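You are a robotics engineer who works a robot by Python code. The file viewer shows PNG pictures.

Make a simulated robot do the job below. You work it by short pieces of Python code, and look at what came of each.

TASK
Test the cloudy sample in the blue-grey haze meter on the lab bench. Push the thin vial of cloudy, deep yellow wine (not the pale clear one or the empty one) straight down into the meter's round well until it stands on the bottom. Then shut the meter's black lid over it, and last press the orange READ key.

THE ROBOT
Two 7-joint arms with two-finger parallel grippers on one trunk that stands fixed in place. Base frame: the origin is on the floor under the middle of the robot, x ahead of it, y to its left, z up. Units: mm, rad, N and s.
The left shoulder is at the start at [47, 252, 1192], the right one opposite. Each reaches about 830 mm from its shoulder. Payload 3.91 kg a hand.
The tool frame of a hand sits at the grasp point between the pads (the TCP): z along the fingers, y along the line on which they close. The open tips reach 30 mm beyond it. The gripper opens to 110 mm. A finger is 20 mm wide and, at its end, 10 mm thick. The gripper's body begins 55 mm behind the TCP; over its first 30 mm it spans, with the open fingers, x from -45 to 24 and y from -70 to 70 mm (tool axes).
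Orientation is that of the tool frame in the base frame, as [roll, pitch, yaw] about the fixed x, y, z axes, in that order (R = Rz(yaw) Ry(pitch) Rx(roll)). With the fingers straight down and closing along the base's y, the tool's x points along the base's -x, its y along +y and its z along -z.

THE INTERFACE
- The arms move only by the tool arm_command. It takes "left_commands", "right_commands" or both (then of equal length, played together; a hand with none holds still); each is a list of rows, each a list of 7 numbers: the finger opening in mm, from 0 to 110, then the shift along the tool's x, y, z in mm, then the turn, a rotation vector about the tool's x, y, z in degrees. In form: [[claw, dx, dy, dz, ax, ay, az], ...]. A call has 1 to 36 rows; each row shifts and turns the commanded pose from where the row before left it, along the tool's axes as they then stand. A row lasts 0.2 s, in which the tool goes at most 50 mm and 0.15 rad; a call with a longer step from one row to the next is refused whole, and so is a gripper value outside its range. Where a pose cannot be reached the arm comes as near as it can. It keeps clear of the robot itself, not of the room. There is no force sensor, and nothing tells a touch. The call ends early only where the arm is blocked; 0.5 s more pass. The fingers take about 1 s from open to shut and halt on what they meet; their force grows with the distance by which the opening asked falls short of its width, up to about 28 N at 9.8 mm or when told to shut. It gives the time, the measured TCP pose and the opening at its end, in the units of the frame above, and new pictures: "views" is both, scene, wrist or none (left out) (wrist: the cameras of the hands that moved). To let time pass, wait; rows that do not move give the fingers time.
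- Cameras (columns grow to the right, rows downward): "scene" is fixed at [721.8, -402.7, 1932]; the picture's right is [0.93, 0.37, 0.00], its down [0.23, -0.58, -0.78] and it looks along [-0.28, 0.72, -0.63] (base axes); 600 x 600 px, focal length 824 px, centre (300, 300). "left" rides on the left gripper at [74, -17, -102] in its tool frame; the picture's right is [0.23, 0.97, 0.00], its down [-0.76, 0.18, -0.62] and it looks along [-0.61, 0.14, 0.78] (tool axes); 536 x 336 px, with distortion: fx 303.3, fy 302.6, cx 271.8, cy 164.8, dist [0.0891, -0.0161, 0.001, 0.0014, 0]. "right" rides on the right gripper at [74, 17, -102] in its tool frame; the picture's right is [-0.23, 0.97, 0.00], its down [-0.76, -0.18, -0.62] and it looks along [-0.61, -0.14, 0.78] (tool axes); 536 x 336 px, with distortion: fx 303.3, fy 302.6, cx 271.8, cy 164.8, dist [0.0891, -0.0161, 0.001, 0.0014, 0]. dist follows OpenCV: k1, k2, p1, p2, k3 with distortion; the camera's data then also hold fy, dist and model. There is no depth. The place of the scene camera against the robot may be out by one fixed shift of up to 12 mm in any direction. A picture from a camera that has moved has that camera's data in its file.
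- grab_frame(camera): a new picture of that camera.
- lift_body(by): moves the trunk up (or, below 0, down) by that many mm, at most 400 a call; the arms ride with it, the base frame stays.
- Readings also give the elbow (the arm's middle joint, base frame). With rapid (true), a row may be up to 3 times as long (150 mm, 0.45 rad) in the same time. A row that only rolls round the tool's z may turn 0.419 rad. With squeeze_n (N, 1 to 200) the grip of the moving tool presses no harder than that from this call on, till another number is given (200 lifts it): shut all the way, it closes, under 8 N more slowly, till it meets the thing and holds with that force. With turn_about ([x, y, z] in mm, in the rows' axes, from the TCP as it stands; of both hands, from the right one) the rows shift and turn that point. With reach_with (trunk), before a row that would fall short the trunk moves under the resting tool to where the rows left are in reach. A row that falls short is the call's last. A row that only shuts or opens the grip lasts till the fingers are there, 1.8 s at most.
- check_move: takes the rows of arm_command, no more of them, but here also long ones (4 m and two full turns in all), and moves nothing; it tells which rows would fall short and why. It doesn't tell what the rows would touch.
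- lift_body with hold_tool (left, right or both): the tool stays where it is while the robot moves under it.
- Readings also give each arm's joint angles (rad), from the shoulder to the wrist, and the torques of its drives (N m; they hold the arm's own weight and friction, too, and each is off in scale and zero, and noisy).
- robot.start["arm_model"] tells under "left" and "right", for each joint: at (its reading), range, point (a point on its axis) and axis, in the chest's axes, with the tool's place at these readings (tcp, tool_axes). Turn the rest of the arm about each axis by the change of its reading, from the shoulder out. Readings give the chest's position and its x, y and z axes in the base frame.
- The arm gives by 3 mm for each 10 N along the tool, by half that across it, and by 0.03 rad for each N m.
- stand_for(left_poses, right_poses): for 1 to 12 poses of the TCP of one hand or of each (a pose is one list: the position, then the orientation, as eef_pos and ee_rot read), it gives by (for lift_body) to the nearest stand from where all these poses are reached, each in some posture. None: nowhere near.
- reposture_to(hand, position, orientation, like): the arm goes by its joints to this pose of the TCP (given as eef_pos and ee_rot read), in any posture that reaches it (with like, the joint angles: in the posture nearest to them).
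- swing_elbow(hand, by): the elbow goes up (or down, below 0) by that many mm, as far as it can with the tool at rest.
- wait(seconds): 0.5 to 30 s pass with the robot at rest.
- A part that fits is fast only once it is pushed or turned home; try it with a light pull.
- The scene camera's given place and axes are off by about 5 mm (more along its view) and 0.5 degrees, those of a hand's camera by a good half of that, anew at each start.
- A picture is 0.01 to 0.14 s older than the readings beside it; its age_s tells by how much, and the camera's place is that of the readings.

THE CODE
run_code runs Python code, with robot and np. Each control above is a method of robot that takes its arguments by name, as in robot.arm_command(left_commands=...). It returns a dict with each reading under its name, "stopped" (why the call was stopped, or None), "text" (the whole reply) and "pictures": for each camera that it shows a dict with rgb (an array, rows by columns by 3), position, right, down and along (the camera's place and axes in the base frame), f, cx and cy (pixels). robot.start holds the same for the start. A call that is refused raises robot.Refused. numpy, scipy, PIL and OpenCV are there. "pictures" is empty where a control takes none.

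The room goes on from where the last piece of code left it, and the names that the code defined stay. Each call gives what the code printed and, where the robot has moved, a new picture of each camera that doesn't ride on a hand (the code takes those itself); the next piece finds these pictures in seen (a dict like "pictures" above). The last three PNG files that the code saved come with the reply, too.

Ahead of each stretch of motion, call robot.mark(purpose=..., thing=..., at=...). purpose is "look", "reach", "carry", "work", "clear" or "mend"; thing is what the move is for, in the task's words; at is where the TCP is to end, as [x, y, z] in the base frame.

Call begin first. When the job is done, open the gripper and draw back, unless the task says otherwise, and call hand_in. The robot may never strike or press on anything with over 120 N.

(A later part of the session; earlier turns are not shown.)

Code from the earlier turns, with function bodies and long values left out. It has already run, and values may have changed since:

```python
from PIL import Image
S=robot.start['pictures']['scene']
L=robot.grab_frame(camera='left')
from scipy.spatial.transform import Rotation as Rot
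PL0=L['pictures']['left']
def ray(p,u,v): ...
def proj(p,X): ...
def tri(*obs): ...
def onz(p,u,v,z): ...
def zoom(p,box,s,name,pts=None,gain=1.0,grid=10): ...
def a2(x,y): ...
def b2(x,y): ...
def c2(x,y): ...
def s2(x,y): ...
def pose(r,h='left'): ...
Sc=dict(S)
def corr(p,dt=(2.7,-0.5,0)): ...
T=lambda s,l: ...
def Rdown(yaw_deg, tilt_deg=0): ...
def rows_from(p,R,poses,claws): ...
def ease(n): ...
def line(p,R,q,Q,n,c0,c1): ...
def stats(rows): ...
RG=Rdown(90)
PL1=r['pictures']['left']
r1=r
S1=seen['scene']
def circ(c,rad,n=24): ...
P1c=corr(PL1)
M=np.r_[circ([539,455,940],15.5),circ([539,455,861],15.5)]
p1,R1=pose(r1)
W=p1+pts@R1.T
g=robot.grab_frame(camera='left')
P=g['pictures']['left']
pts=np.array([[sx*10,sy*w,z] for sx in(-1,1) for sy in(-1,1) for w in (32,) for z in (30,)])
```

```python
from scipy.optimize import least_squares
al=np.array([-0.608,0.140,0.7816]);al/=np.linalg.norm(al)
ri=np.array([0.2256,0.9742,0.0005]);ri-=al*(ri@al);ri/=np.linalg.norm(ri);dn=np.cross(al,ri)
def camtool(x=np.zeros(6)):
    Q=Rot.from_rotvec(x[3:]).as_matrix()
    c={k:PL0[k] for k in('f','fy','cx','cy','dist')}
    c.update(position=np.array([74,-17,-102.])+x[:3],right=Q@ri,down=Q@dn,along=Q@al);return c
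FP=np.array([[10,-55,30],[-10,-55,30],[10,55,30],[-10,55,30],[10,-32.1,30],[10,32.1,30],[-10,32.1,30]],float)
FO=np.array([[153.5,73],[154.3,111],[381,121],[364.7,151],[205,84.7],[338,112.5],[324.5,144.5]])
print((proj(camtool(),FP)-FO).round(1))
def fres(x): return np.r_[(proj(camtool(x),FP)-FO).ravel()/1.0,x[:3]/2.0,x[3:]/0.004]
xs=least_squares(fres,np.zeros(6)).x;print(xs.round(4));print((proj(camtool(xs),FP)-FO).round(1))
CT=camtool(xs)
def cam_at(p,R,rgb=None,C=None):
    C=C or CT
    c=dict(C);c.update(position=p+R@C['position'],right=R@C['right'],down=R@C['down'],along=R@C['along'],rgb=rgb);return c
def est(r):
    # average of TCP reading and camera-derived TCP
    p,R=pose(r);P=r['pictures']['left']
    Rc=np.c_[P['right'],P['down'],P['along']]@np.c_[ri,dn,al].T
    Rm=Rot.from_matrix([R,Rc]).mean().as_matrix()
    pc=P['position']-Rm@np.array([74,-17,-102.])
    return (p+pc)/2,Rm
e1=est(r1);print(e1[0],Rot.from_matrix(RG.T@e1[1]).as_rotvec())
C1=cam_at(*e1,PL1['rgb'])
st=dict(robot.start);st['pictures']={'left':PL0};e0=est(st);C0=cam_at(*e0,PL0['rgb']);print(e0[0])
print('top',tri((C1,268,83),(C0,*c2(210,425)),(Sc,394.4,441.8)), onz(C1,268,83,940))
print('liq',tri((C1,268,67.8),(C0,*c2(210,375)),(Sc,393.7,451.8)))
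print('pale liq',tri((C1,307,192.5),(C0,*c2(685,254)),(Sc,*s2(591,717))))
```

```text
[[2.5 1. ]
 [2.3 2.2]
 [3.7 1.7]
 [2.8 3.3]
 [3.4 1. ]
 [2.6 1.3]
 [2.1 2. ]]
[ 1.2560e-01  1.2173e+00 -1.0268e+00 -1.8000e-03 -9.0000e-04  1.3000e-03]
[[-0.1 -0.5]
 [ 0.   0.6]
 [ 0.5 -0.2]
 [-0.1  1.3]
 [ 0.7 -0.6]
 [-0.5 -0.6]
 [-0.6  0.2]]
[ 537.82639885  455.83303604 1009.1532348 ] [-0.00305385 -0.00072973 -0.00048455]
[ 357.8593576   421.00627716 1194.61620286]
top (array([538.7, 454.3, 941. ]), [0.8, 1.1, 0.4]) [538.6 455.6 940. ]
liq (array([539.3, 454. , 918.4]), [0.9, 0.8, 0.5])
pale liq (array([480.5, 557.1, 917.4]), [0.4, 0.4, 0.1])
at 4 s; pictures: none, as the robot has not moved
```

```python
cur=np.array([538.0,455.6,1009.4])   # best estimate of where the commanded pose is
tgt=np.array([539.0,454.5,948.5])
ps,cs=line(cur,RG,tgt,RG,6,64,48)
rows=rows_from(cur,RG,ps,cs)+[[0,0,0,0,0,0,0]]
robot.mark(purpose='reach',thing='vial of cloudy deep yellow wine',at=tgt.tolist())
r=robot.arm_command(left_commands=rows,squeeze_n=12,views='wrist');cur=tgt
print(r['text']);r2=r;PL2=r['pictures']['left'];print(est(r)[0])
Image.fromarray(PL2['rgb']).resize((1072,672),Image.LANCZOS).save('left.png')
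```

```text
clock: 6.7
left_eef_pos: [540.6, 454.1, 949.8]
left_ee_rot: [-3.138, -0.002, -1.57]
left_opening: 31.0
left_joint angles: [-0.705, 2.354, 0.461, 1.351, 2.168, -1.0, 1.749]
left_joint torques: [19.22, 5.3, 4.9, -4.76, 0.05, -0.02, -0.07]
left_elbow: [271.5, 478.1, 1290.7]
right_eef_pos: [431.2, 15.4, 1170.0]
right_ee_rot: [-3.141, 0.001, 3.14]
right_opening: 109.9
right_joint angles: [2.229, 0.168, -1.443, 1.559, -1.269, 1.745, -1.703]
right_joint torques: [13.96, 1.01, 7.63, -0.82, 0.05, 0.16, -0.01]
right_elbow: [363.1, -276.6, 1296.6]
left joints allow a turn about the tool's z of: [4.887, -1.396]
trunk travel left (down, up): [-450.0, 64.0]
chest position: [26.8, -0.3, 1201.2]
chest axes: [[0.938, 0.0, -0.3465], [0.0, 1.0, 0.0], [0.3465, 0.0, 0.938]]
[540.67058339 453.9292793  950.83454659]
at 7 s; pictures: scene, left.png
```

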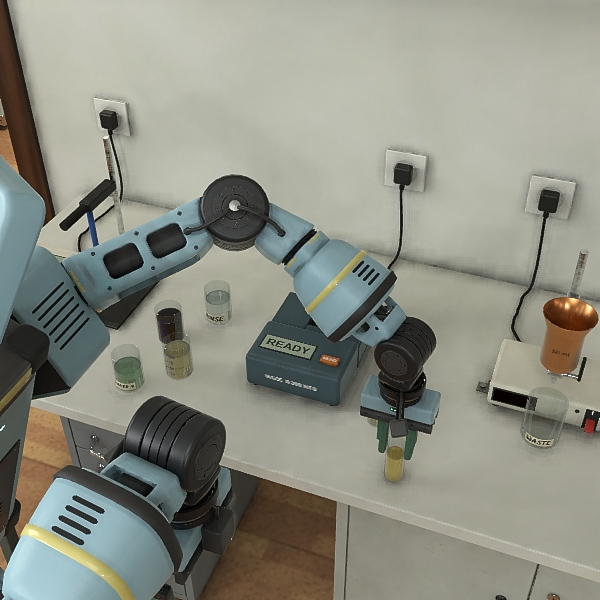

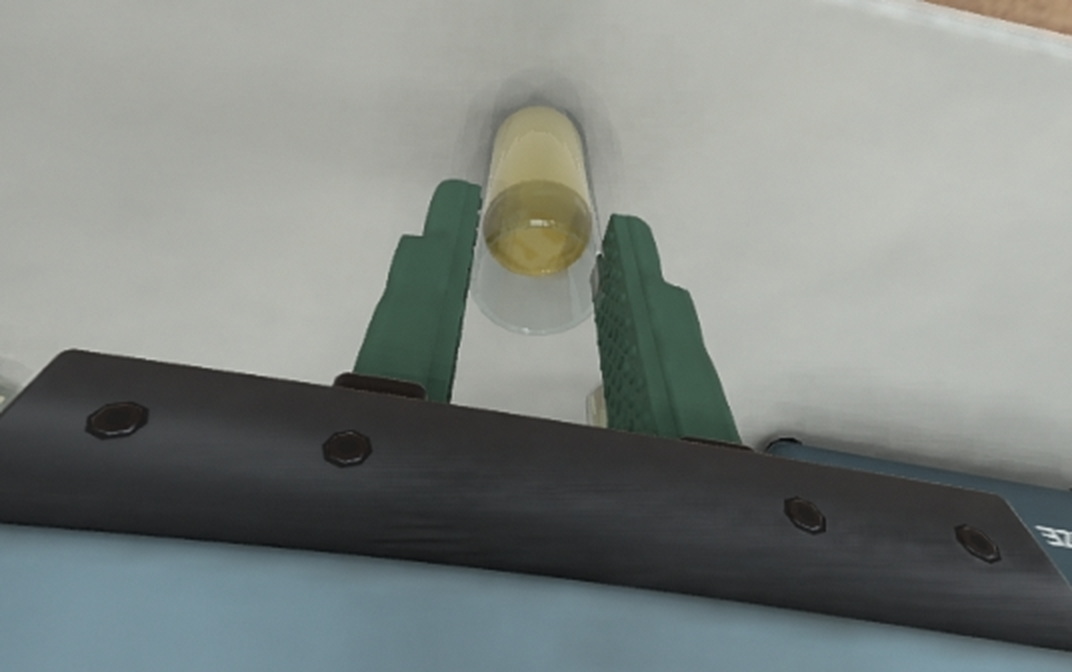

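```python
CT2=dict(CT);CT2['rgb']=PL2['rgb']
M=np.r_[circ([0,0,9],15.8),circ([0,0,88],15.8)]
zoom(CT2,(215,40,325,180),8,'a.png',pts=proj(CT,M))
T=lambda s,l: tri((Sc,*s),(C0,*l))
for n,s,l in [('key',a2(540,775),b2(441,390)),('disp FR',a2(425,781),b2(478,202)),('disp BR',a2(467,699),b2(672,245)),('back right corner',a2(816,495),b2(1080,648)),('front block BR',a2(700,677),b2(640,570)),('well FR',a2(530,596),b2(995,243)),('well FL',a2(410,568),b2(1135,33))]:
    print(n,T(s,l))
for z in(915,918):
    print(z,[onz(Sc,*a2(*q),z) for q in[(410,568),(530,596),(573,517),(452,491),(485,428),(607,458),(816,495)]])
zoom(S,(295,232,370,345),10,'b.png',gain=2.0)
```

```text
key (array([378.9, 596.8, 941. ]), [0.4, 0.4])
disp FR (array([347.1, 587.1, 936.4]), [0.0, 0.0])
disp BR (array([346.5, 624.5, 937.6]), [0.5, 0.5])
back right corner (array([409.6, 771.5, 921. ]), [0.6, 0.6])
front block BR (array([407.1, 659.8, 935.5]), [0.9, 0.9])
well FR (array([339.2, 698.9, 914.8]), [0.7, 0.7])
well FL (array([302.4, 690.9, 921.7]), [0.1, 0.1])
915 [array([299.6, 698.4, 915. ]), array([339.4, 699.6, 915. ]), array([339. , 740.7, 915. ]), array([298.5, 738.7, 915. ]), array([297.2, 772.7, 915. ]), array([339.3, 772.7, 915. ]), array([407.8, 779.5, 915. ])]
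918 [array([300.9, 695.1, 918. ]), array([340.5, 696.3, 918. ]), array([340.1, 737.3, 918. ]), array([299.8, 735.3, 918. ]), array([298.5, 769.2, 918. ]), array([340.4, 769.2, 918. ]), array([408.7, 776. , 918. ])]
at 7 s; pictures: a.png, b.png
```

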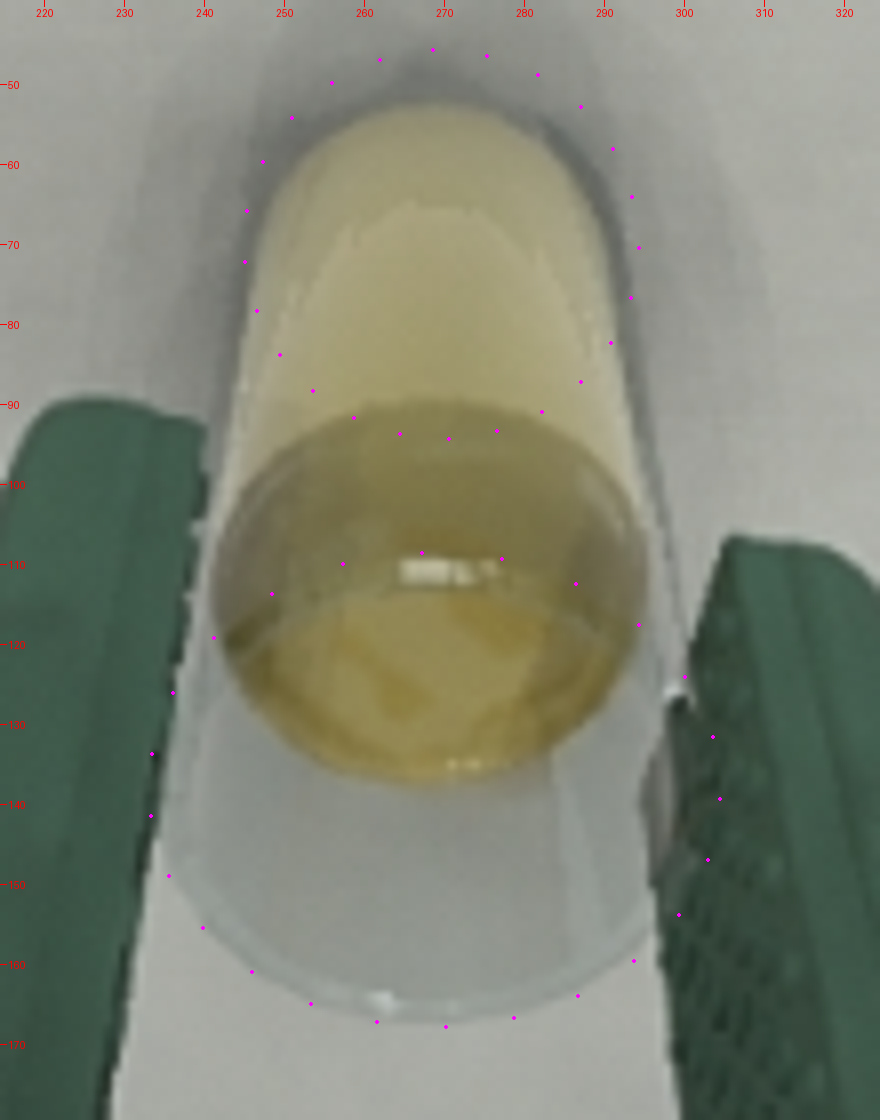

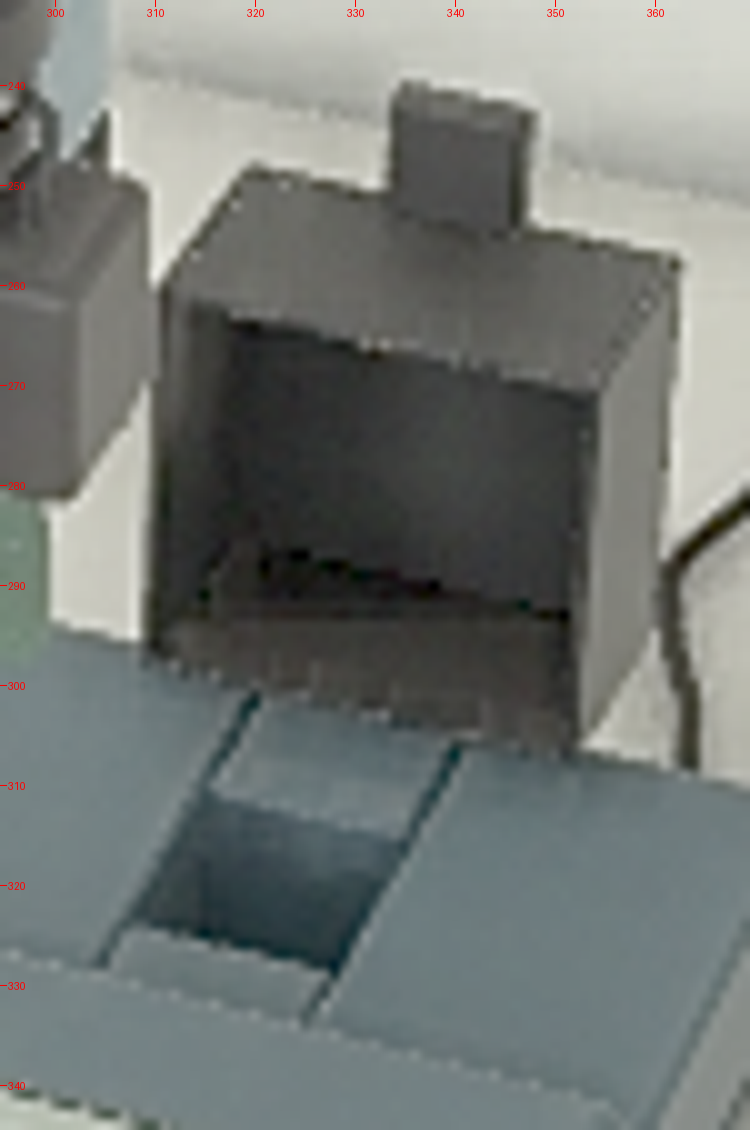

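```python
from math import comb
def bez(ctrl,n):
    ctrl=np.array(ctrl,float);m=len(ctrl)-1;t=np.linspace(0,1,400)
    B=sum(comb(m,i)*((1-t)**(m-i)*t**i)[:,None]*ctrl[i] for i in range(m+1))
    s=np.r_[0,np.cumsum(np.linalg.norm(np.diff(B,axis=0),axis=1))];s/=s[-1]
    k=ease(n);return np.stack([np.interp(k,s,B[:,j]) for j in range(3)],1)
cur=np.array([539.8,454.3,949.7])
tgt=np.array([320,716,1058.])
path=bez([cur,[540,454,1070],[540,454,1090],[340,692,1080],[320,716,1075],tgt],19)
print(np.c_[path,path[:,2]-89,np.linalg.norm(path[:,:2]-[480.5,557],axis=1)].round(0))
rows=rows_from(cur,RG,[(q,RG) for q in path],[0]*len(path));stats(rows)
print(robot.check_move(left_commands=rows)['text'])
robot.mark(purpose='carry',thing='vial of cloudy deep yellow wine',at=tgt.tolist())
r=robot.arm_command(left_commands=rows,views='wrist');cur=tgt
print(r['text']);r3=r;PL3=r['pictures']['left'];e3=est(r);print(e3[0])
Image.fromarray(PL3['rgb']).resize((1072,672),Image.LANCZOS).save('left.png')
```

```text
[[ 540.  454.  953.  864.  119.]
 [ 540.  454.  961.  872.  119.]
 [ 540.  454.  975.  886.  118.]
 [ 539.  456.  995.  906.  117.]
 [ 535.  460. 1018.  929.  111.]
 [ 525.  472. 1041.  952.   96.]
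 [ 508.  492. 1057.  968.   70.]
 [ 487.  517. 1066.  977.   41.]
 [ 465.  543. 1072.  983.   21.]
 [ 443.  570. 1075.  986.   40.]
 [ 420.  597. 1077.  988.   72.]
 [ 399.  622. 1077.  988.  105.]
 [ 379.  646. 1077.  988.  135.]
 [ 361.  667. 1075.  986.  163.]
 [ 346.  686. 1073.  984.  186.]
 [ 333.  700. 1070.  981.  205.]
 [ 324.  711. 1066.  977.  219.]
 [ 320.  716. 1061.  972.  225.]
 [ 320.  716. 1058.  969.  226.]]
19 rows; max step 35.3 max turn 0.0
every row is in reach
clock: 11.1
left_eef_pos: [320.3, 715.6, 1058.3]
left_ee_rot: [-3.138, -0.002, -1.571]
left_opening: 30.6
left_joint angles: [0.714, 1.848, -0.536, 1.325, 1.871, -1.466, 1.189]
left_joint torques: [6.22, 20.92, 6.87, -2.52, -0.04, 0.04, 0.03]
left_elbow: [48.6, 574.3, 1269.8]
right_eef_pos: [431.3, 15.4, 1169.9]
right_ee_rot: [-3.141, 0.001, 3.14]
right_opening: 109.9
right_joint angles: [2.246, 0.168, -1.435, 1.559, -1.264, 1.756, -1.7]
right_joint torques: [13.83, 0.61, 7.39, -0.58, 0.04, 0.17, 0.01]
right_elbow: [366.7, -279.0, 1294.9]
left joints allow a turn about the tool's z of: [4.189, -2.269]
trunk travel left (down, up): [-450.0, 64.0]
chest position: [29.4, -1.3, 1196.0]
chest axes: [[0.9337, 0.0, -0.3582], [0.0, 1.0, 0.0], [0.3582, 0.0, 0.9337]]
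[ 320.3889732   715.61466358 1057.97916462]
at 11 s; pictures: scene, left.png
```

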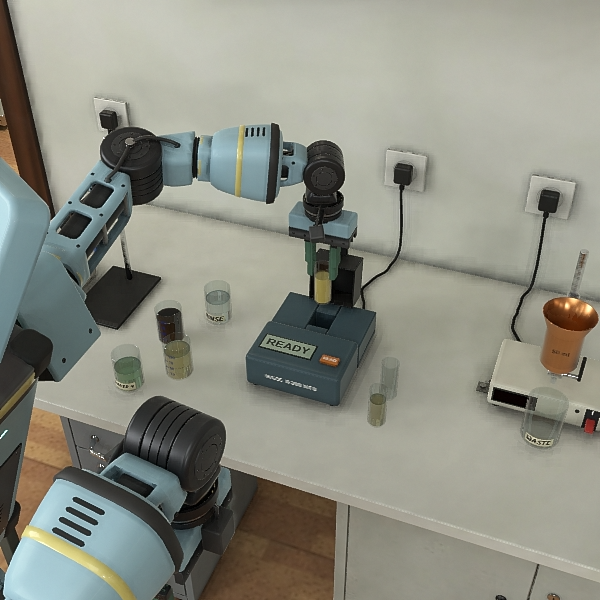

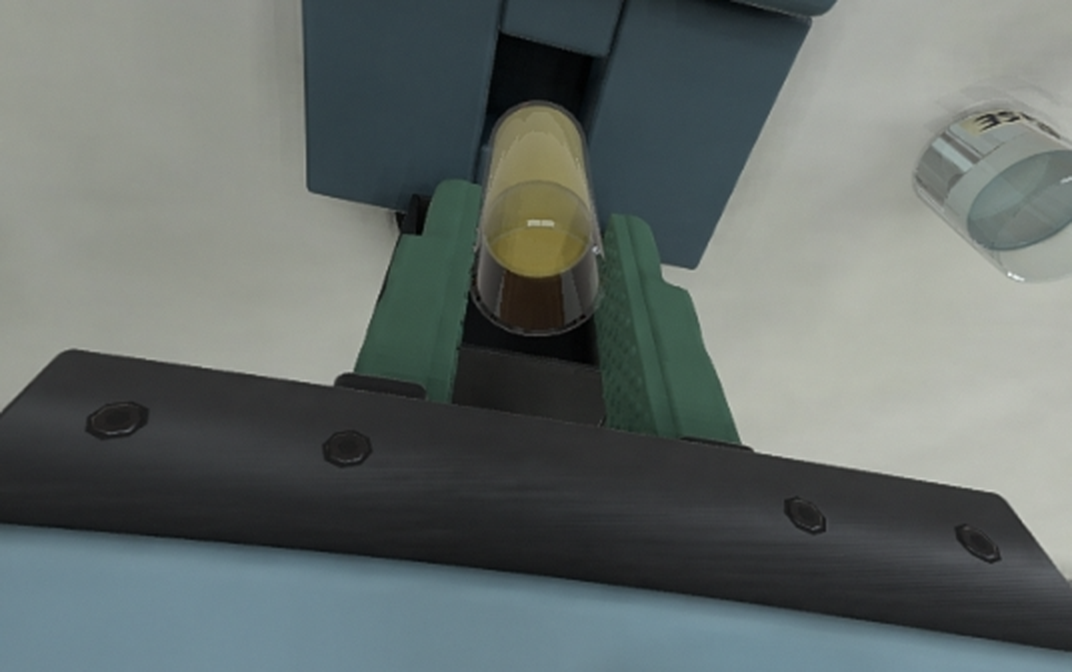

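```python
S3=seen['scene']
fr=[robot.grab_frame(camera='left')['pictures']['left']['rgb'].astype(float) for _ in range(6)]
C3=cam_at(*e3,np.mean(fr,0))
zoom(C3,(220,0,330,110),9,'a.png',gain=2.4)
zoom(C3,(140,0,430,220),4,'b.png',gain=2.0)
zoom(S3,(290,225,380,345),9,'c.png',gain=1.8)
```

```text
at 11 s; pictures: a.png, b.png, c.png
```

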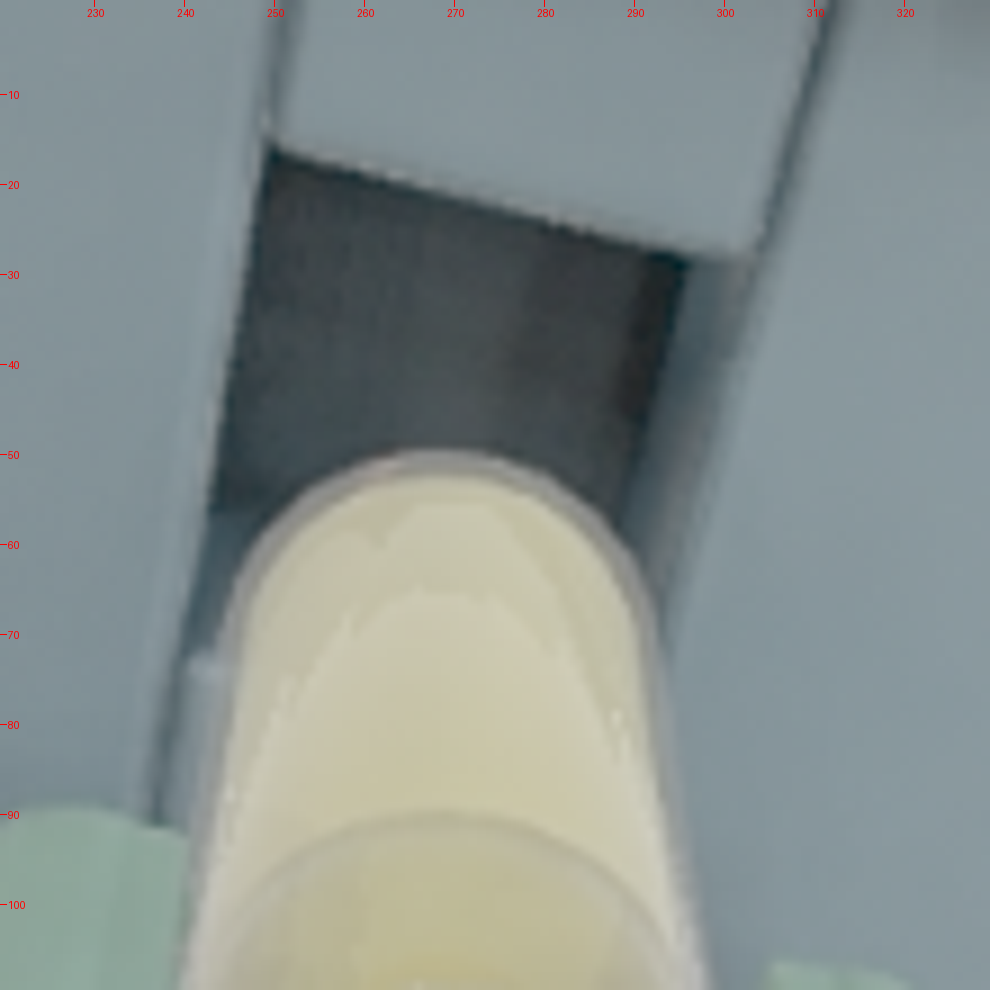

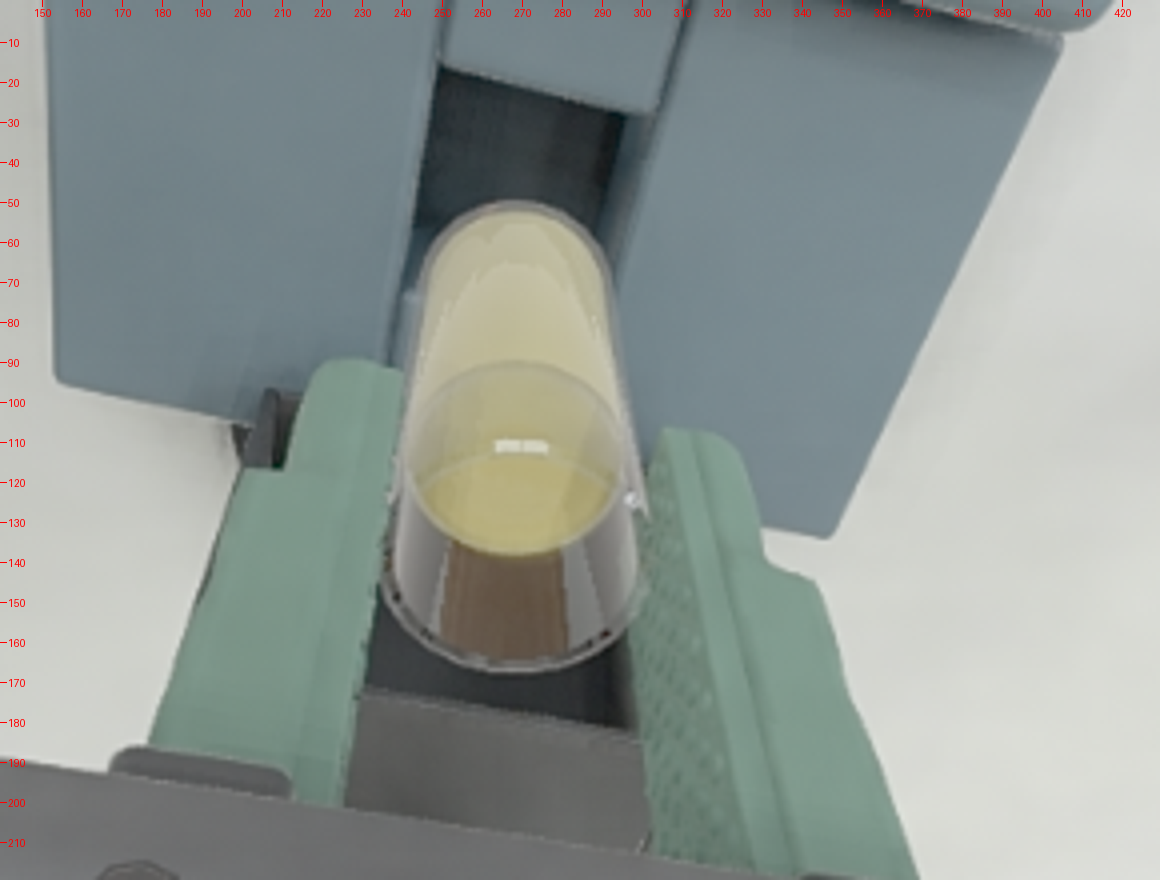

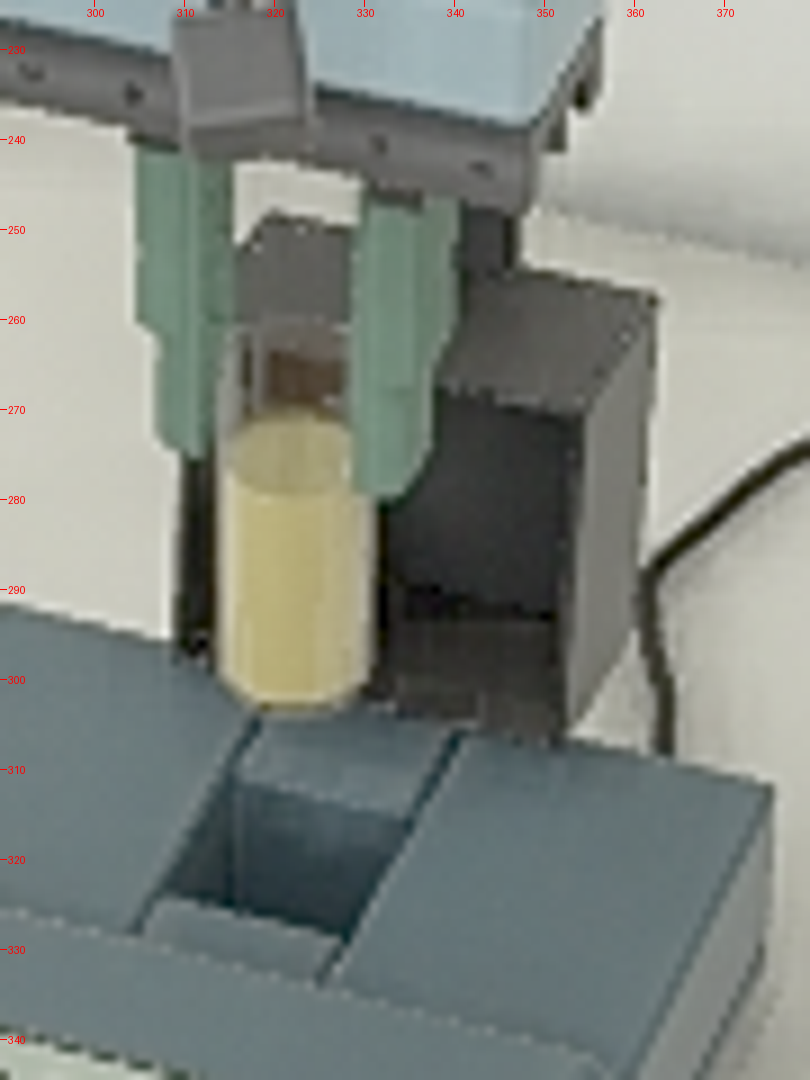

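```python
print('back right',tri((C3,152.5,95),(C0,*b2(1080,648)),(Sc,375.5,311.7)))
print('well FR',tri((C3,249,15.7),(C0,*b2(995,243)),(Sc,327.7,328.6)))
print('well FL',tri((C3,303.5,28.3),(C0,*b2(1135,33)),(Sc,307.8,324)))
print('well BR',tri((C3,240.3,72),(Sc,335,315.7)))
for z in (914,917,920):
    print(z,[onz(C3,*q,z) for q in[(249,15.7),(303.5,28.3),(240.3,72),(293.5,72),(152.5,95),(346.7,134.3),(405,9)]])
def ony(p,u,v,y):
    o,d=ray(p,u,v);return (o+d*(y-o[1])/d[1]).round(1)
def onx(p,u,v,x):
    o,d=ray(p,u,v);return (o+d*(x-o[0])/d[0]).round(1)
print('dark edge',onx(C3,296,28,300.5),onx(C3,288.5,58,300.5),ony(C3,243,56.5,737))
a=C3['rgb'][0:80,230:315].mean(2)
a=((a-a.min())/(40-a.min())).clip(0,1)*255
Image.fromarray(a.astype(np.uint8)).resize((85*11,80*11),Image.BICUBIC).save('a.png')
a=PL0['rgb'][0:70,480:536].astype(float).mean(2)
a=((a-a.min())/(60-a.min())).clip(0,1)*255
Image.fromarray(a.astype(np.uint8)).resize((56*11,70*11),Image.BICUBIC).save('b.png')
fs=np.mean([robot.grab_frame(camera='scene')['pictures']['scene']['rgb'].astype(float) for _ in range(6)],0)
a=fs[300:340,300:345].mean(2);a=((a-a.min())/(60-a.min())).clip(0,1)*255
Image.fromarray(a.astype(np.uint8)).resize((45*18,40*18),Image.BICUBIC).save('c.png')
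```

```text
back right (array([409.5, 776.8, 917.7]), [2.0, 2.5, 1.1])
well FR (array([339.4, 699.3, 914.9]), [0.9, 1.1, 0.7])
well FL (array([300.5, 697.3, 915.8]), [2.0, 2.7, 0.7])
well BR (array([339.2, 742.6, 913.7]), [0.8, 0.8])
914 [array([340.3, 699.9, 914. ]), array([298.6, 699.1, 914. ]), array([339.9, 743. , 914. ]), array([296.8, 733. , 914. ]), array([410.7, 781.1, 914. ]), array([230.7, 780.7, 914. ]), array([231.1, 671.6, 914. ])]
917 [array([340.2, 699.1, 917. ]), array([299. , 698.4, 917. ]), array([339.9, 741.8, 917. ]), array([297.3, 731.9, 917. ]), array([409.8, 779.4, 917. ]), array([232., 779., 917.]), array([232.4, 671.3, 917. ])]
920 [array([340.2, 698.4, 920. ]), array([299.5, 697.7, 920. ]), array([339.8, 740.5, 920. ]), array([297.8, 730.8, 920. ]), array([408.9, 777.7, 920. ]), array([233.3, 777.3, 920. ]), array([233.7, 670.9, 920. ])]
dark edge [300.5 706.8 885.4] [300.5 731.4 888. ] [340.1 737.  894.3]
at 11 s; pictures: a.png, b.png, c.png
```

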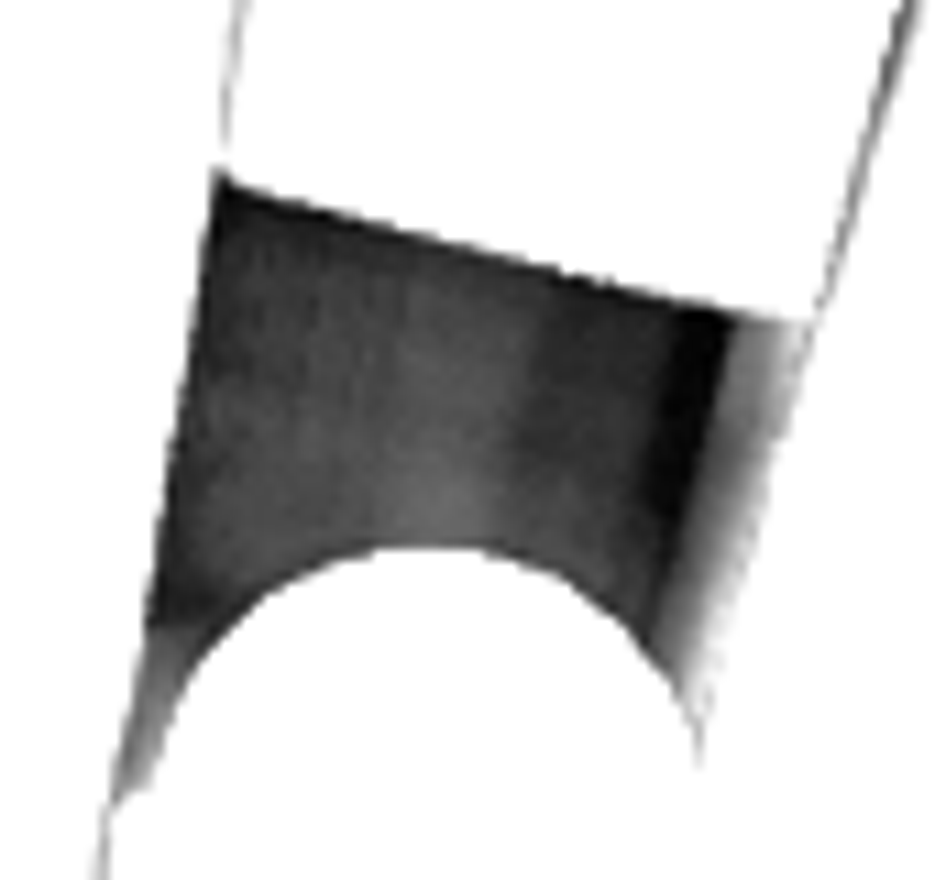

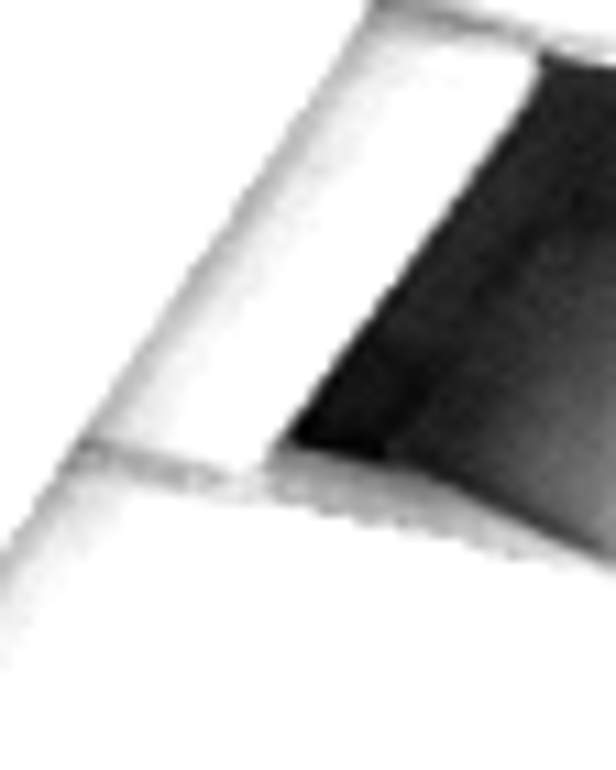

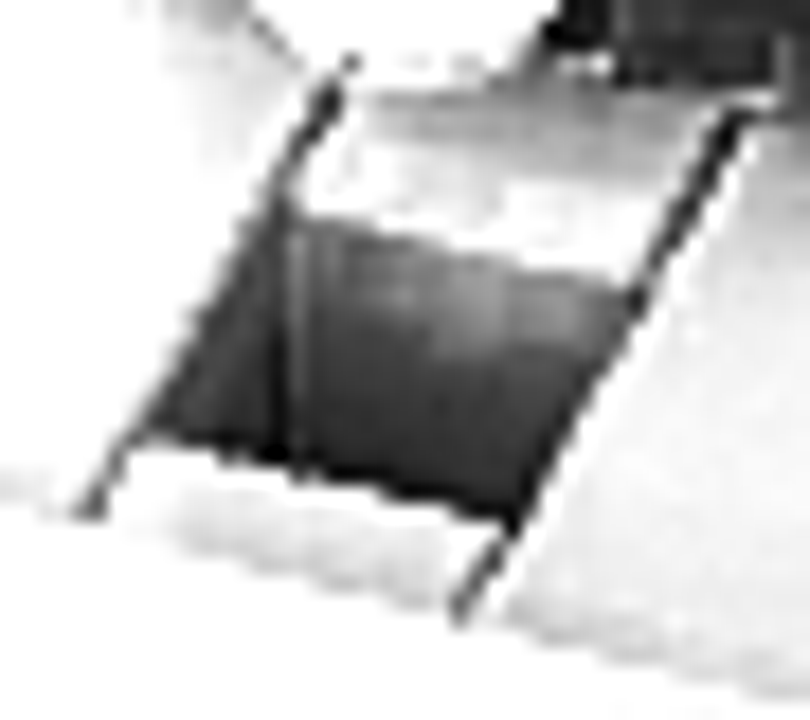

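```python
p3,R3=e3
S3c=dict(Sc);S3c['rgb']=fs
tp=lambda X:p3+np.array(X,float)@R3.T
tips=np.array([[sx*10,sy*w,30] for sx in(-1,1) for sy in(-1,1) for w in (15.5,25.5)])
zoom(S3c,(295,250,350,335),12,'a.png',gain=1.8,pts=proj(Sc,np.r_[tp(tips),tp(circ([0,0,86],15.5)),tp(circ([0,0,10],15.5))]))
# silhouette fit of the vial in the tool frame
def k2(x,y): return (220+x/9-.5,y/9-.5)
def k3(x,y): return (140+x/4-.5,y/4-.5)
bot=[k2(*q) for q in[(440,449),(360,463),(290,502),(245,560),(520,463),(590,508),(635,562)]]
rim=[k3(*q) for q in[(515,673),(450,660),(400,622),(590,656),(620,636)]]
side=[k2(*q) for q in[(218,680),(200,820),(182,980),(672,700),(690,840),(708,970)]]
def hit(q,z):
    o,d=ray(CT,*q);return (o+d*(z-o[2])/d[2])[:2]
def res(x,rad):
    cx,cy,zt,zb,tx,ty=x;out=[]
    for q in bot: out.append(np.linalg.norm(hit(q,zb)-[cx+tx*(zb-20),cy+ty*(zb-20)])-rad)
    for q in rim: out.append(np.linalg.norm(hit(q,zt)-[cx+tx*(zt-20),cy+ty*(zt-20)])-rad)
    for q in side:
        o,d=ray(CT,*q);n=np.cross(d,[tx,ty,1]);n/=np.linalg.norm(n);out.append(abs((o-[cx,cy,20])@n)-rad)
    return np.r_[out,tx*40,ty*40,(zt-9.5)*0.2]
for rad in(15,15.5):
    f=least_squares(res,[0,0,9,86,0,0],args=(rad,));print(rad,f.x.round(3),np.abs(f.fun).max().round(2))
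def l2(x,y): return (295+x/10-.5,232+y/10-.5)
print('lid front bottom R',onx(Sc,*l2(580,745),360),'front top R',onx(Sc,*l2(603,388),360),'back top R',onx(Sc,*l2(682,260),360))
print('lid front bottom R',ony(Sc,*l2(580,745),770),'front top R',ony(Sc,*l2(603,388),770),'front top L',ony(Sc,*l2(160,288),770))
```

```text
15 [ 4.9600e-01 -2.8000e-01  7.4290e+00  8.1665e+01  3.0000e-03 -8.0000e-03] 0.41
15.5 [-1.3550e+00  1.3700e-01  1.0284e+01  8.6550e+01  0.0000e+00 -8.0000e-03] 0.53
lid front bottom R [360.  783.3 912.7] front top R [360.  786.3 997.3] back top R [360.  834.5 994.4]
lid front bottom R [364.  770.  924.1] front top R [ 364.9  770.  1010. ] front top L [ 276.9  770.  1009.4]
at 11 s; pictures: a.png
```

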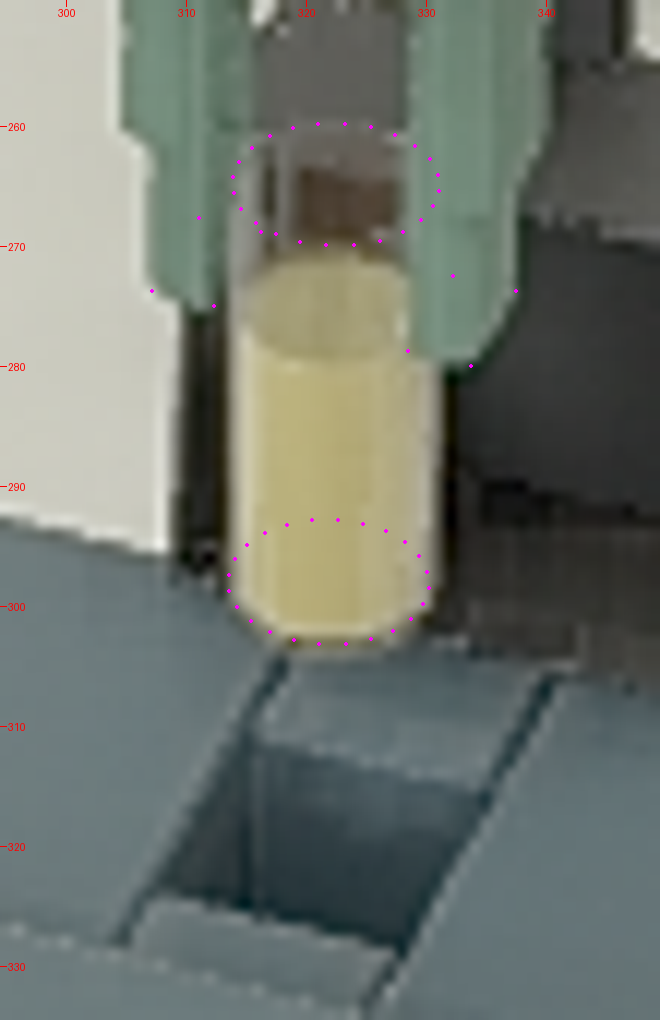

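```python
cur=np.array([320.3,715.7,1058.1])
zs=[1054,1044,1030,1016,1003,992,983,977,973,970,968,967]
path=[np.array([319.8,718.6,z]) for z in zs]
path[0][:2]=[320.1,717.0];path[1][:2]=[319.9,718.3]
rows=rows_from(cur,RG,[(q,RG) for q in path],[0]*len(path));stats(rows)
robot.mark(purpose='carry',thing="vial of cloudy wine into the meter's well",at=path[-1].tolist())
r=robot.arm_command(left_commands=rows,views='wrist');cur=path[-1]
print(r['text']);r4=r;PL4=r['pictures']['left'];e4=est(r);print(e4[0])
def avg(cam,n=5): return np.mean([robot.grab_frame(camera=cam)['pictures'][cam]['rgb'].astype(float) for _ in range(n)],0)
C4=cam_at(*e4,avg('left'))
zoom(C4,(140,0,430,220),4,'b.png',gain=2.0,pts=proj(CT,circ([-1.35,0.14,10.3],15.5)))
```

```text
12 rows; max step 14.0 max turn 0.0
clock: 13.7
left_eef_pos: [320.0, 717.5, 968.0]
left_ee_rot: [-3.138, -0.002, -1.57]
left_opening: 30.6
left_joint angles: [0.7, 1.763, -0.698, 1.33, 1.847, -1.272, 1.19]
left_joint torques: [6.07, 20.32, 6.36, -2.81, -0.05, -0.04, 0.0]
left_elbow: [52.7, 582.2, 1240.0]
right_eef_pos: [431.3, 15.4, 1170.0]
right_ee_rot: [-3.141, 0.001, 3.14]
right_opening: 109.9
right_joint angles: [2.246, 0.168, -1.435, 1.559, -1.264, 1.756, -1.7]
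right_joint torques: [13.92, 0.8, 7.28, -0.85, 0.0, 0.18, 0.03]
right_elbow: [366.7, -279.0, 1294.9]
left joints allow a turn about the tool's z of: [4.189, -2.269]
trunk travel left (down, up): [-450.0, 64.0]
chest position: [29.3, -1.3, 1196.0]
chest axes: [[0.9337, 0.0, -0.3581], [0.0, 1.0, 0.0], [0.3581, 0.0, 0.9337]]
[320.00309638 718.4360927  968.30626652]
at 14 s; pictures: scene, b.png
```

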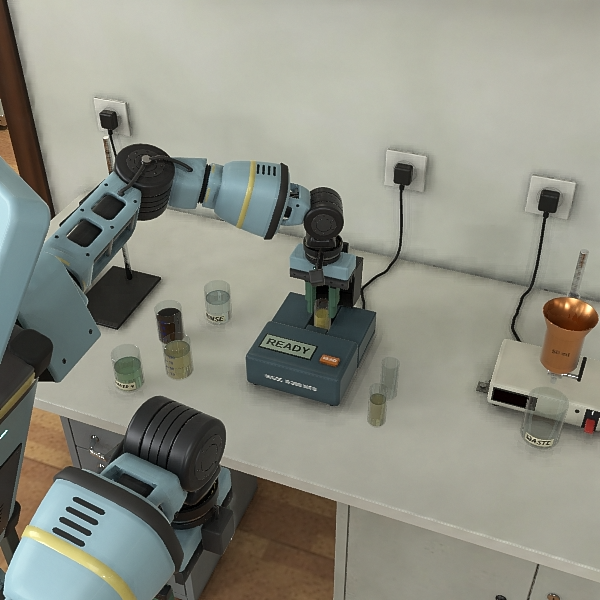

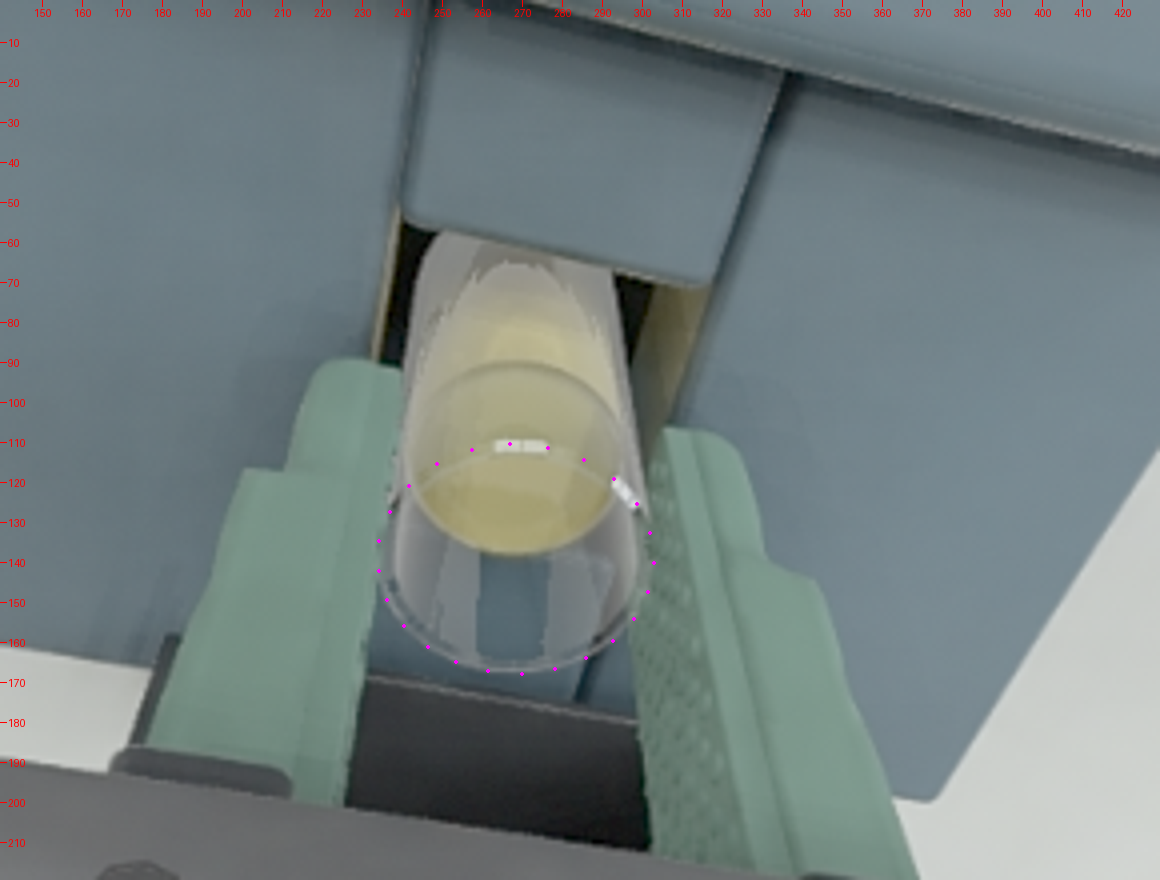

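```python
print('well FR',tri((C3,249,15.7),(C4,*k3(398,222))))
print('well FL',tri((C3,303.5,28.3),(C4,*k3(713,290))))
print('back left',tri((C3,347.3,134.7),(C4,*k3(935,803))))
print([onz(C4,*k3(*q),916) for q in[(398,222),(713,290),(935,803),(0,645),(577,702),(370,677),(635,720),(430,0),(795,72)]])
for x in(298.5,299.5,300.5):
    print(x,onx(C3,296,28,x),onx(C3,288.5,58,x),onx(C4,*k3(656,283),x),onx(C4,*k3(631,362),x))
# the edge line as intersection of two planes
def plane(p,a,b):
    o,d1=ray(p,*a);_,d2=ray(p,*b);n=np.cross(d1,d2);n/=np.linalg.norm(n);return n,n@o
n1,c1=plane(C3,(296,28),(288.5,58));n2,c2_=plane(C4,k3(656,283),k3(631,362))
print(np.linalg.solve(np.array([n1,n2,[0,1,0]]),[c1,c2_,720]))
print('seam',onx(Sc,374.3,329.5,409.5),onx(Sc,375.5,311.7,409.5))
zoom(C4,(225,40,325,120),10,'a.png',gain=2.6)
```

```text
well FR (array([340.1, 698.6, 919.3]), [0.1, 0.1])
well FL (array([299.6, 697.6, 920.3]), [0.1, 0.1])
back left (array([231.3, 779.1, 917.3]), [0.1, 0.1])
[array([340.1, 699.8, 916. ]), array([298.6, 699.2, 916. ]), array([230.4, 780.2, 916. ]), array([391.2, 781.1, 916. ]), array([298.2, 771.8, 916. ]), array([332.9, 774.4, 916. ]), array([287.6, 773.5, 916. ]), array([340.4, 674.9, 916. ]), array([297.7, 672.7, 916. ])]
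298.5 [298.5 710.5 869.8] [298.5 736.4 872.6] [298.5 714.3 875.5] [298.5 728.8 874.7]
299.5 [299.5 708.7 877.6] [299.5 733.9 880.3] [299.5 712.4 880.8] [299.5 726.5 880. ]
300.5 [300.5 706.8 885.4] [300.5 731.4 888. ] [300.5 710.6 886.1] [300.5 724.2 885.3]
[300.06188009 720.         883.27885506]
seam [409.5 773.8 875.7] [409.5 772.8 921.5]
at 14 s; pictures: a.png
```

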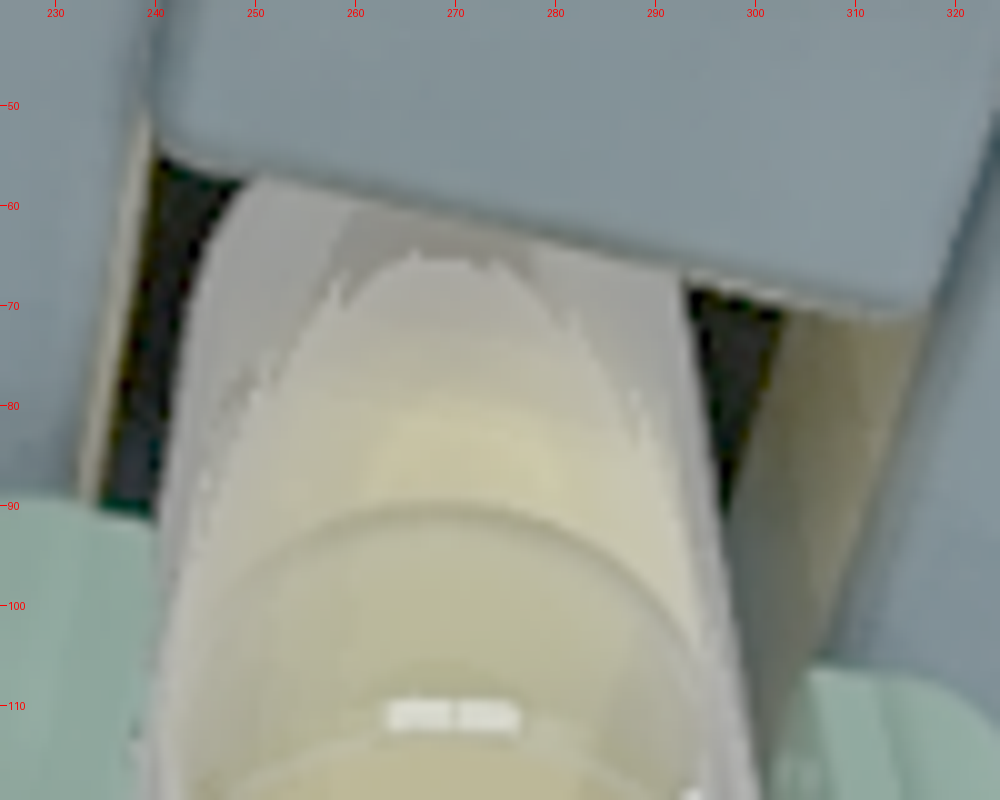

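```python
rows=[[0,0,0,d,0,0,0] for d in (2,2,2)]
tgt=cur-[0,0,6]
robot.mark(purpose='work',thing="vial of cloudy wine down to the well's bottom",at=tgt.tolist())
r=robot.arm_command(left_commands=rows,views='wrist');cur=tgt
print(r['text']);r5=r;e5=est(r);print(e5[0])
C5=cam_at(*e5,avg('left'))
zoom(C5,(140,0,430,220),4,'b.png',gain=2.0,pts=proj(CT,circ([-1.35,0.14,10.3],15.5)))
```

```text
clock: 14.5
left_eef_pos: [320.2, 717.3, 967.8]
left_ee_rot: [-3.136, 0.002, -1.57]
left_opening: 30.6
left_joint angles: [0.7, 1.761, -0.696, 1.326, 1.843, -1.271, 1.192]
left_joint torques: [2.98, 15.16, 3.77, -1.39, -0.07, 0.23, -0.09]
left_elbow: [55.7, 579.8, 1239.4]
right_eef_pos: [431.1, 14.5, 1170.1]
right_ee_rot: [3.14, 0.001, 3.14]
right_opening: 109.9
right_joint angles: [2.246, 0.168, -1.435, 1.559, -1.264, 1.756, -1.7]
right_joint torques: [12.99, 0.65, 7.23, -1.05, 0.02, 0.16, 0.03]
right_elbow: [366.7, -279.0, 1294.9]
left joints allow a turn about the tool's z of: [4.189, -1.745]
trunk travel left (down, up): [-450.0, 64.0]
chest position: [29.6, 0.5, 1197.6]
chest axes: [[0.9339, 0.0003, -0.3574], [0.0, 1.0, 0.0008], [0.3574, -0.0008, 0.9339]]
[320.62639094 717.55505197 968.2664471 ]
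at 15 s; pictures: scene, b.png
```

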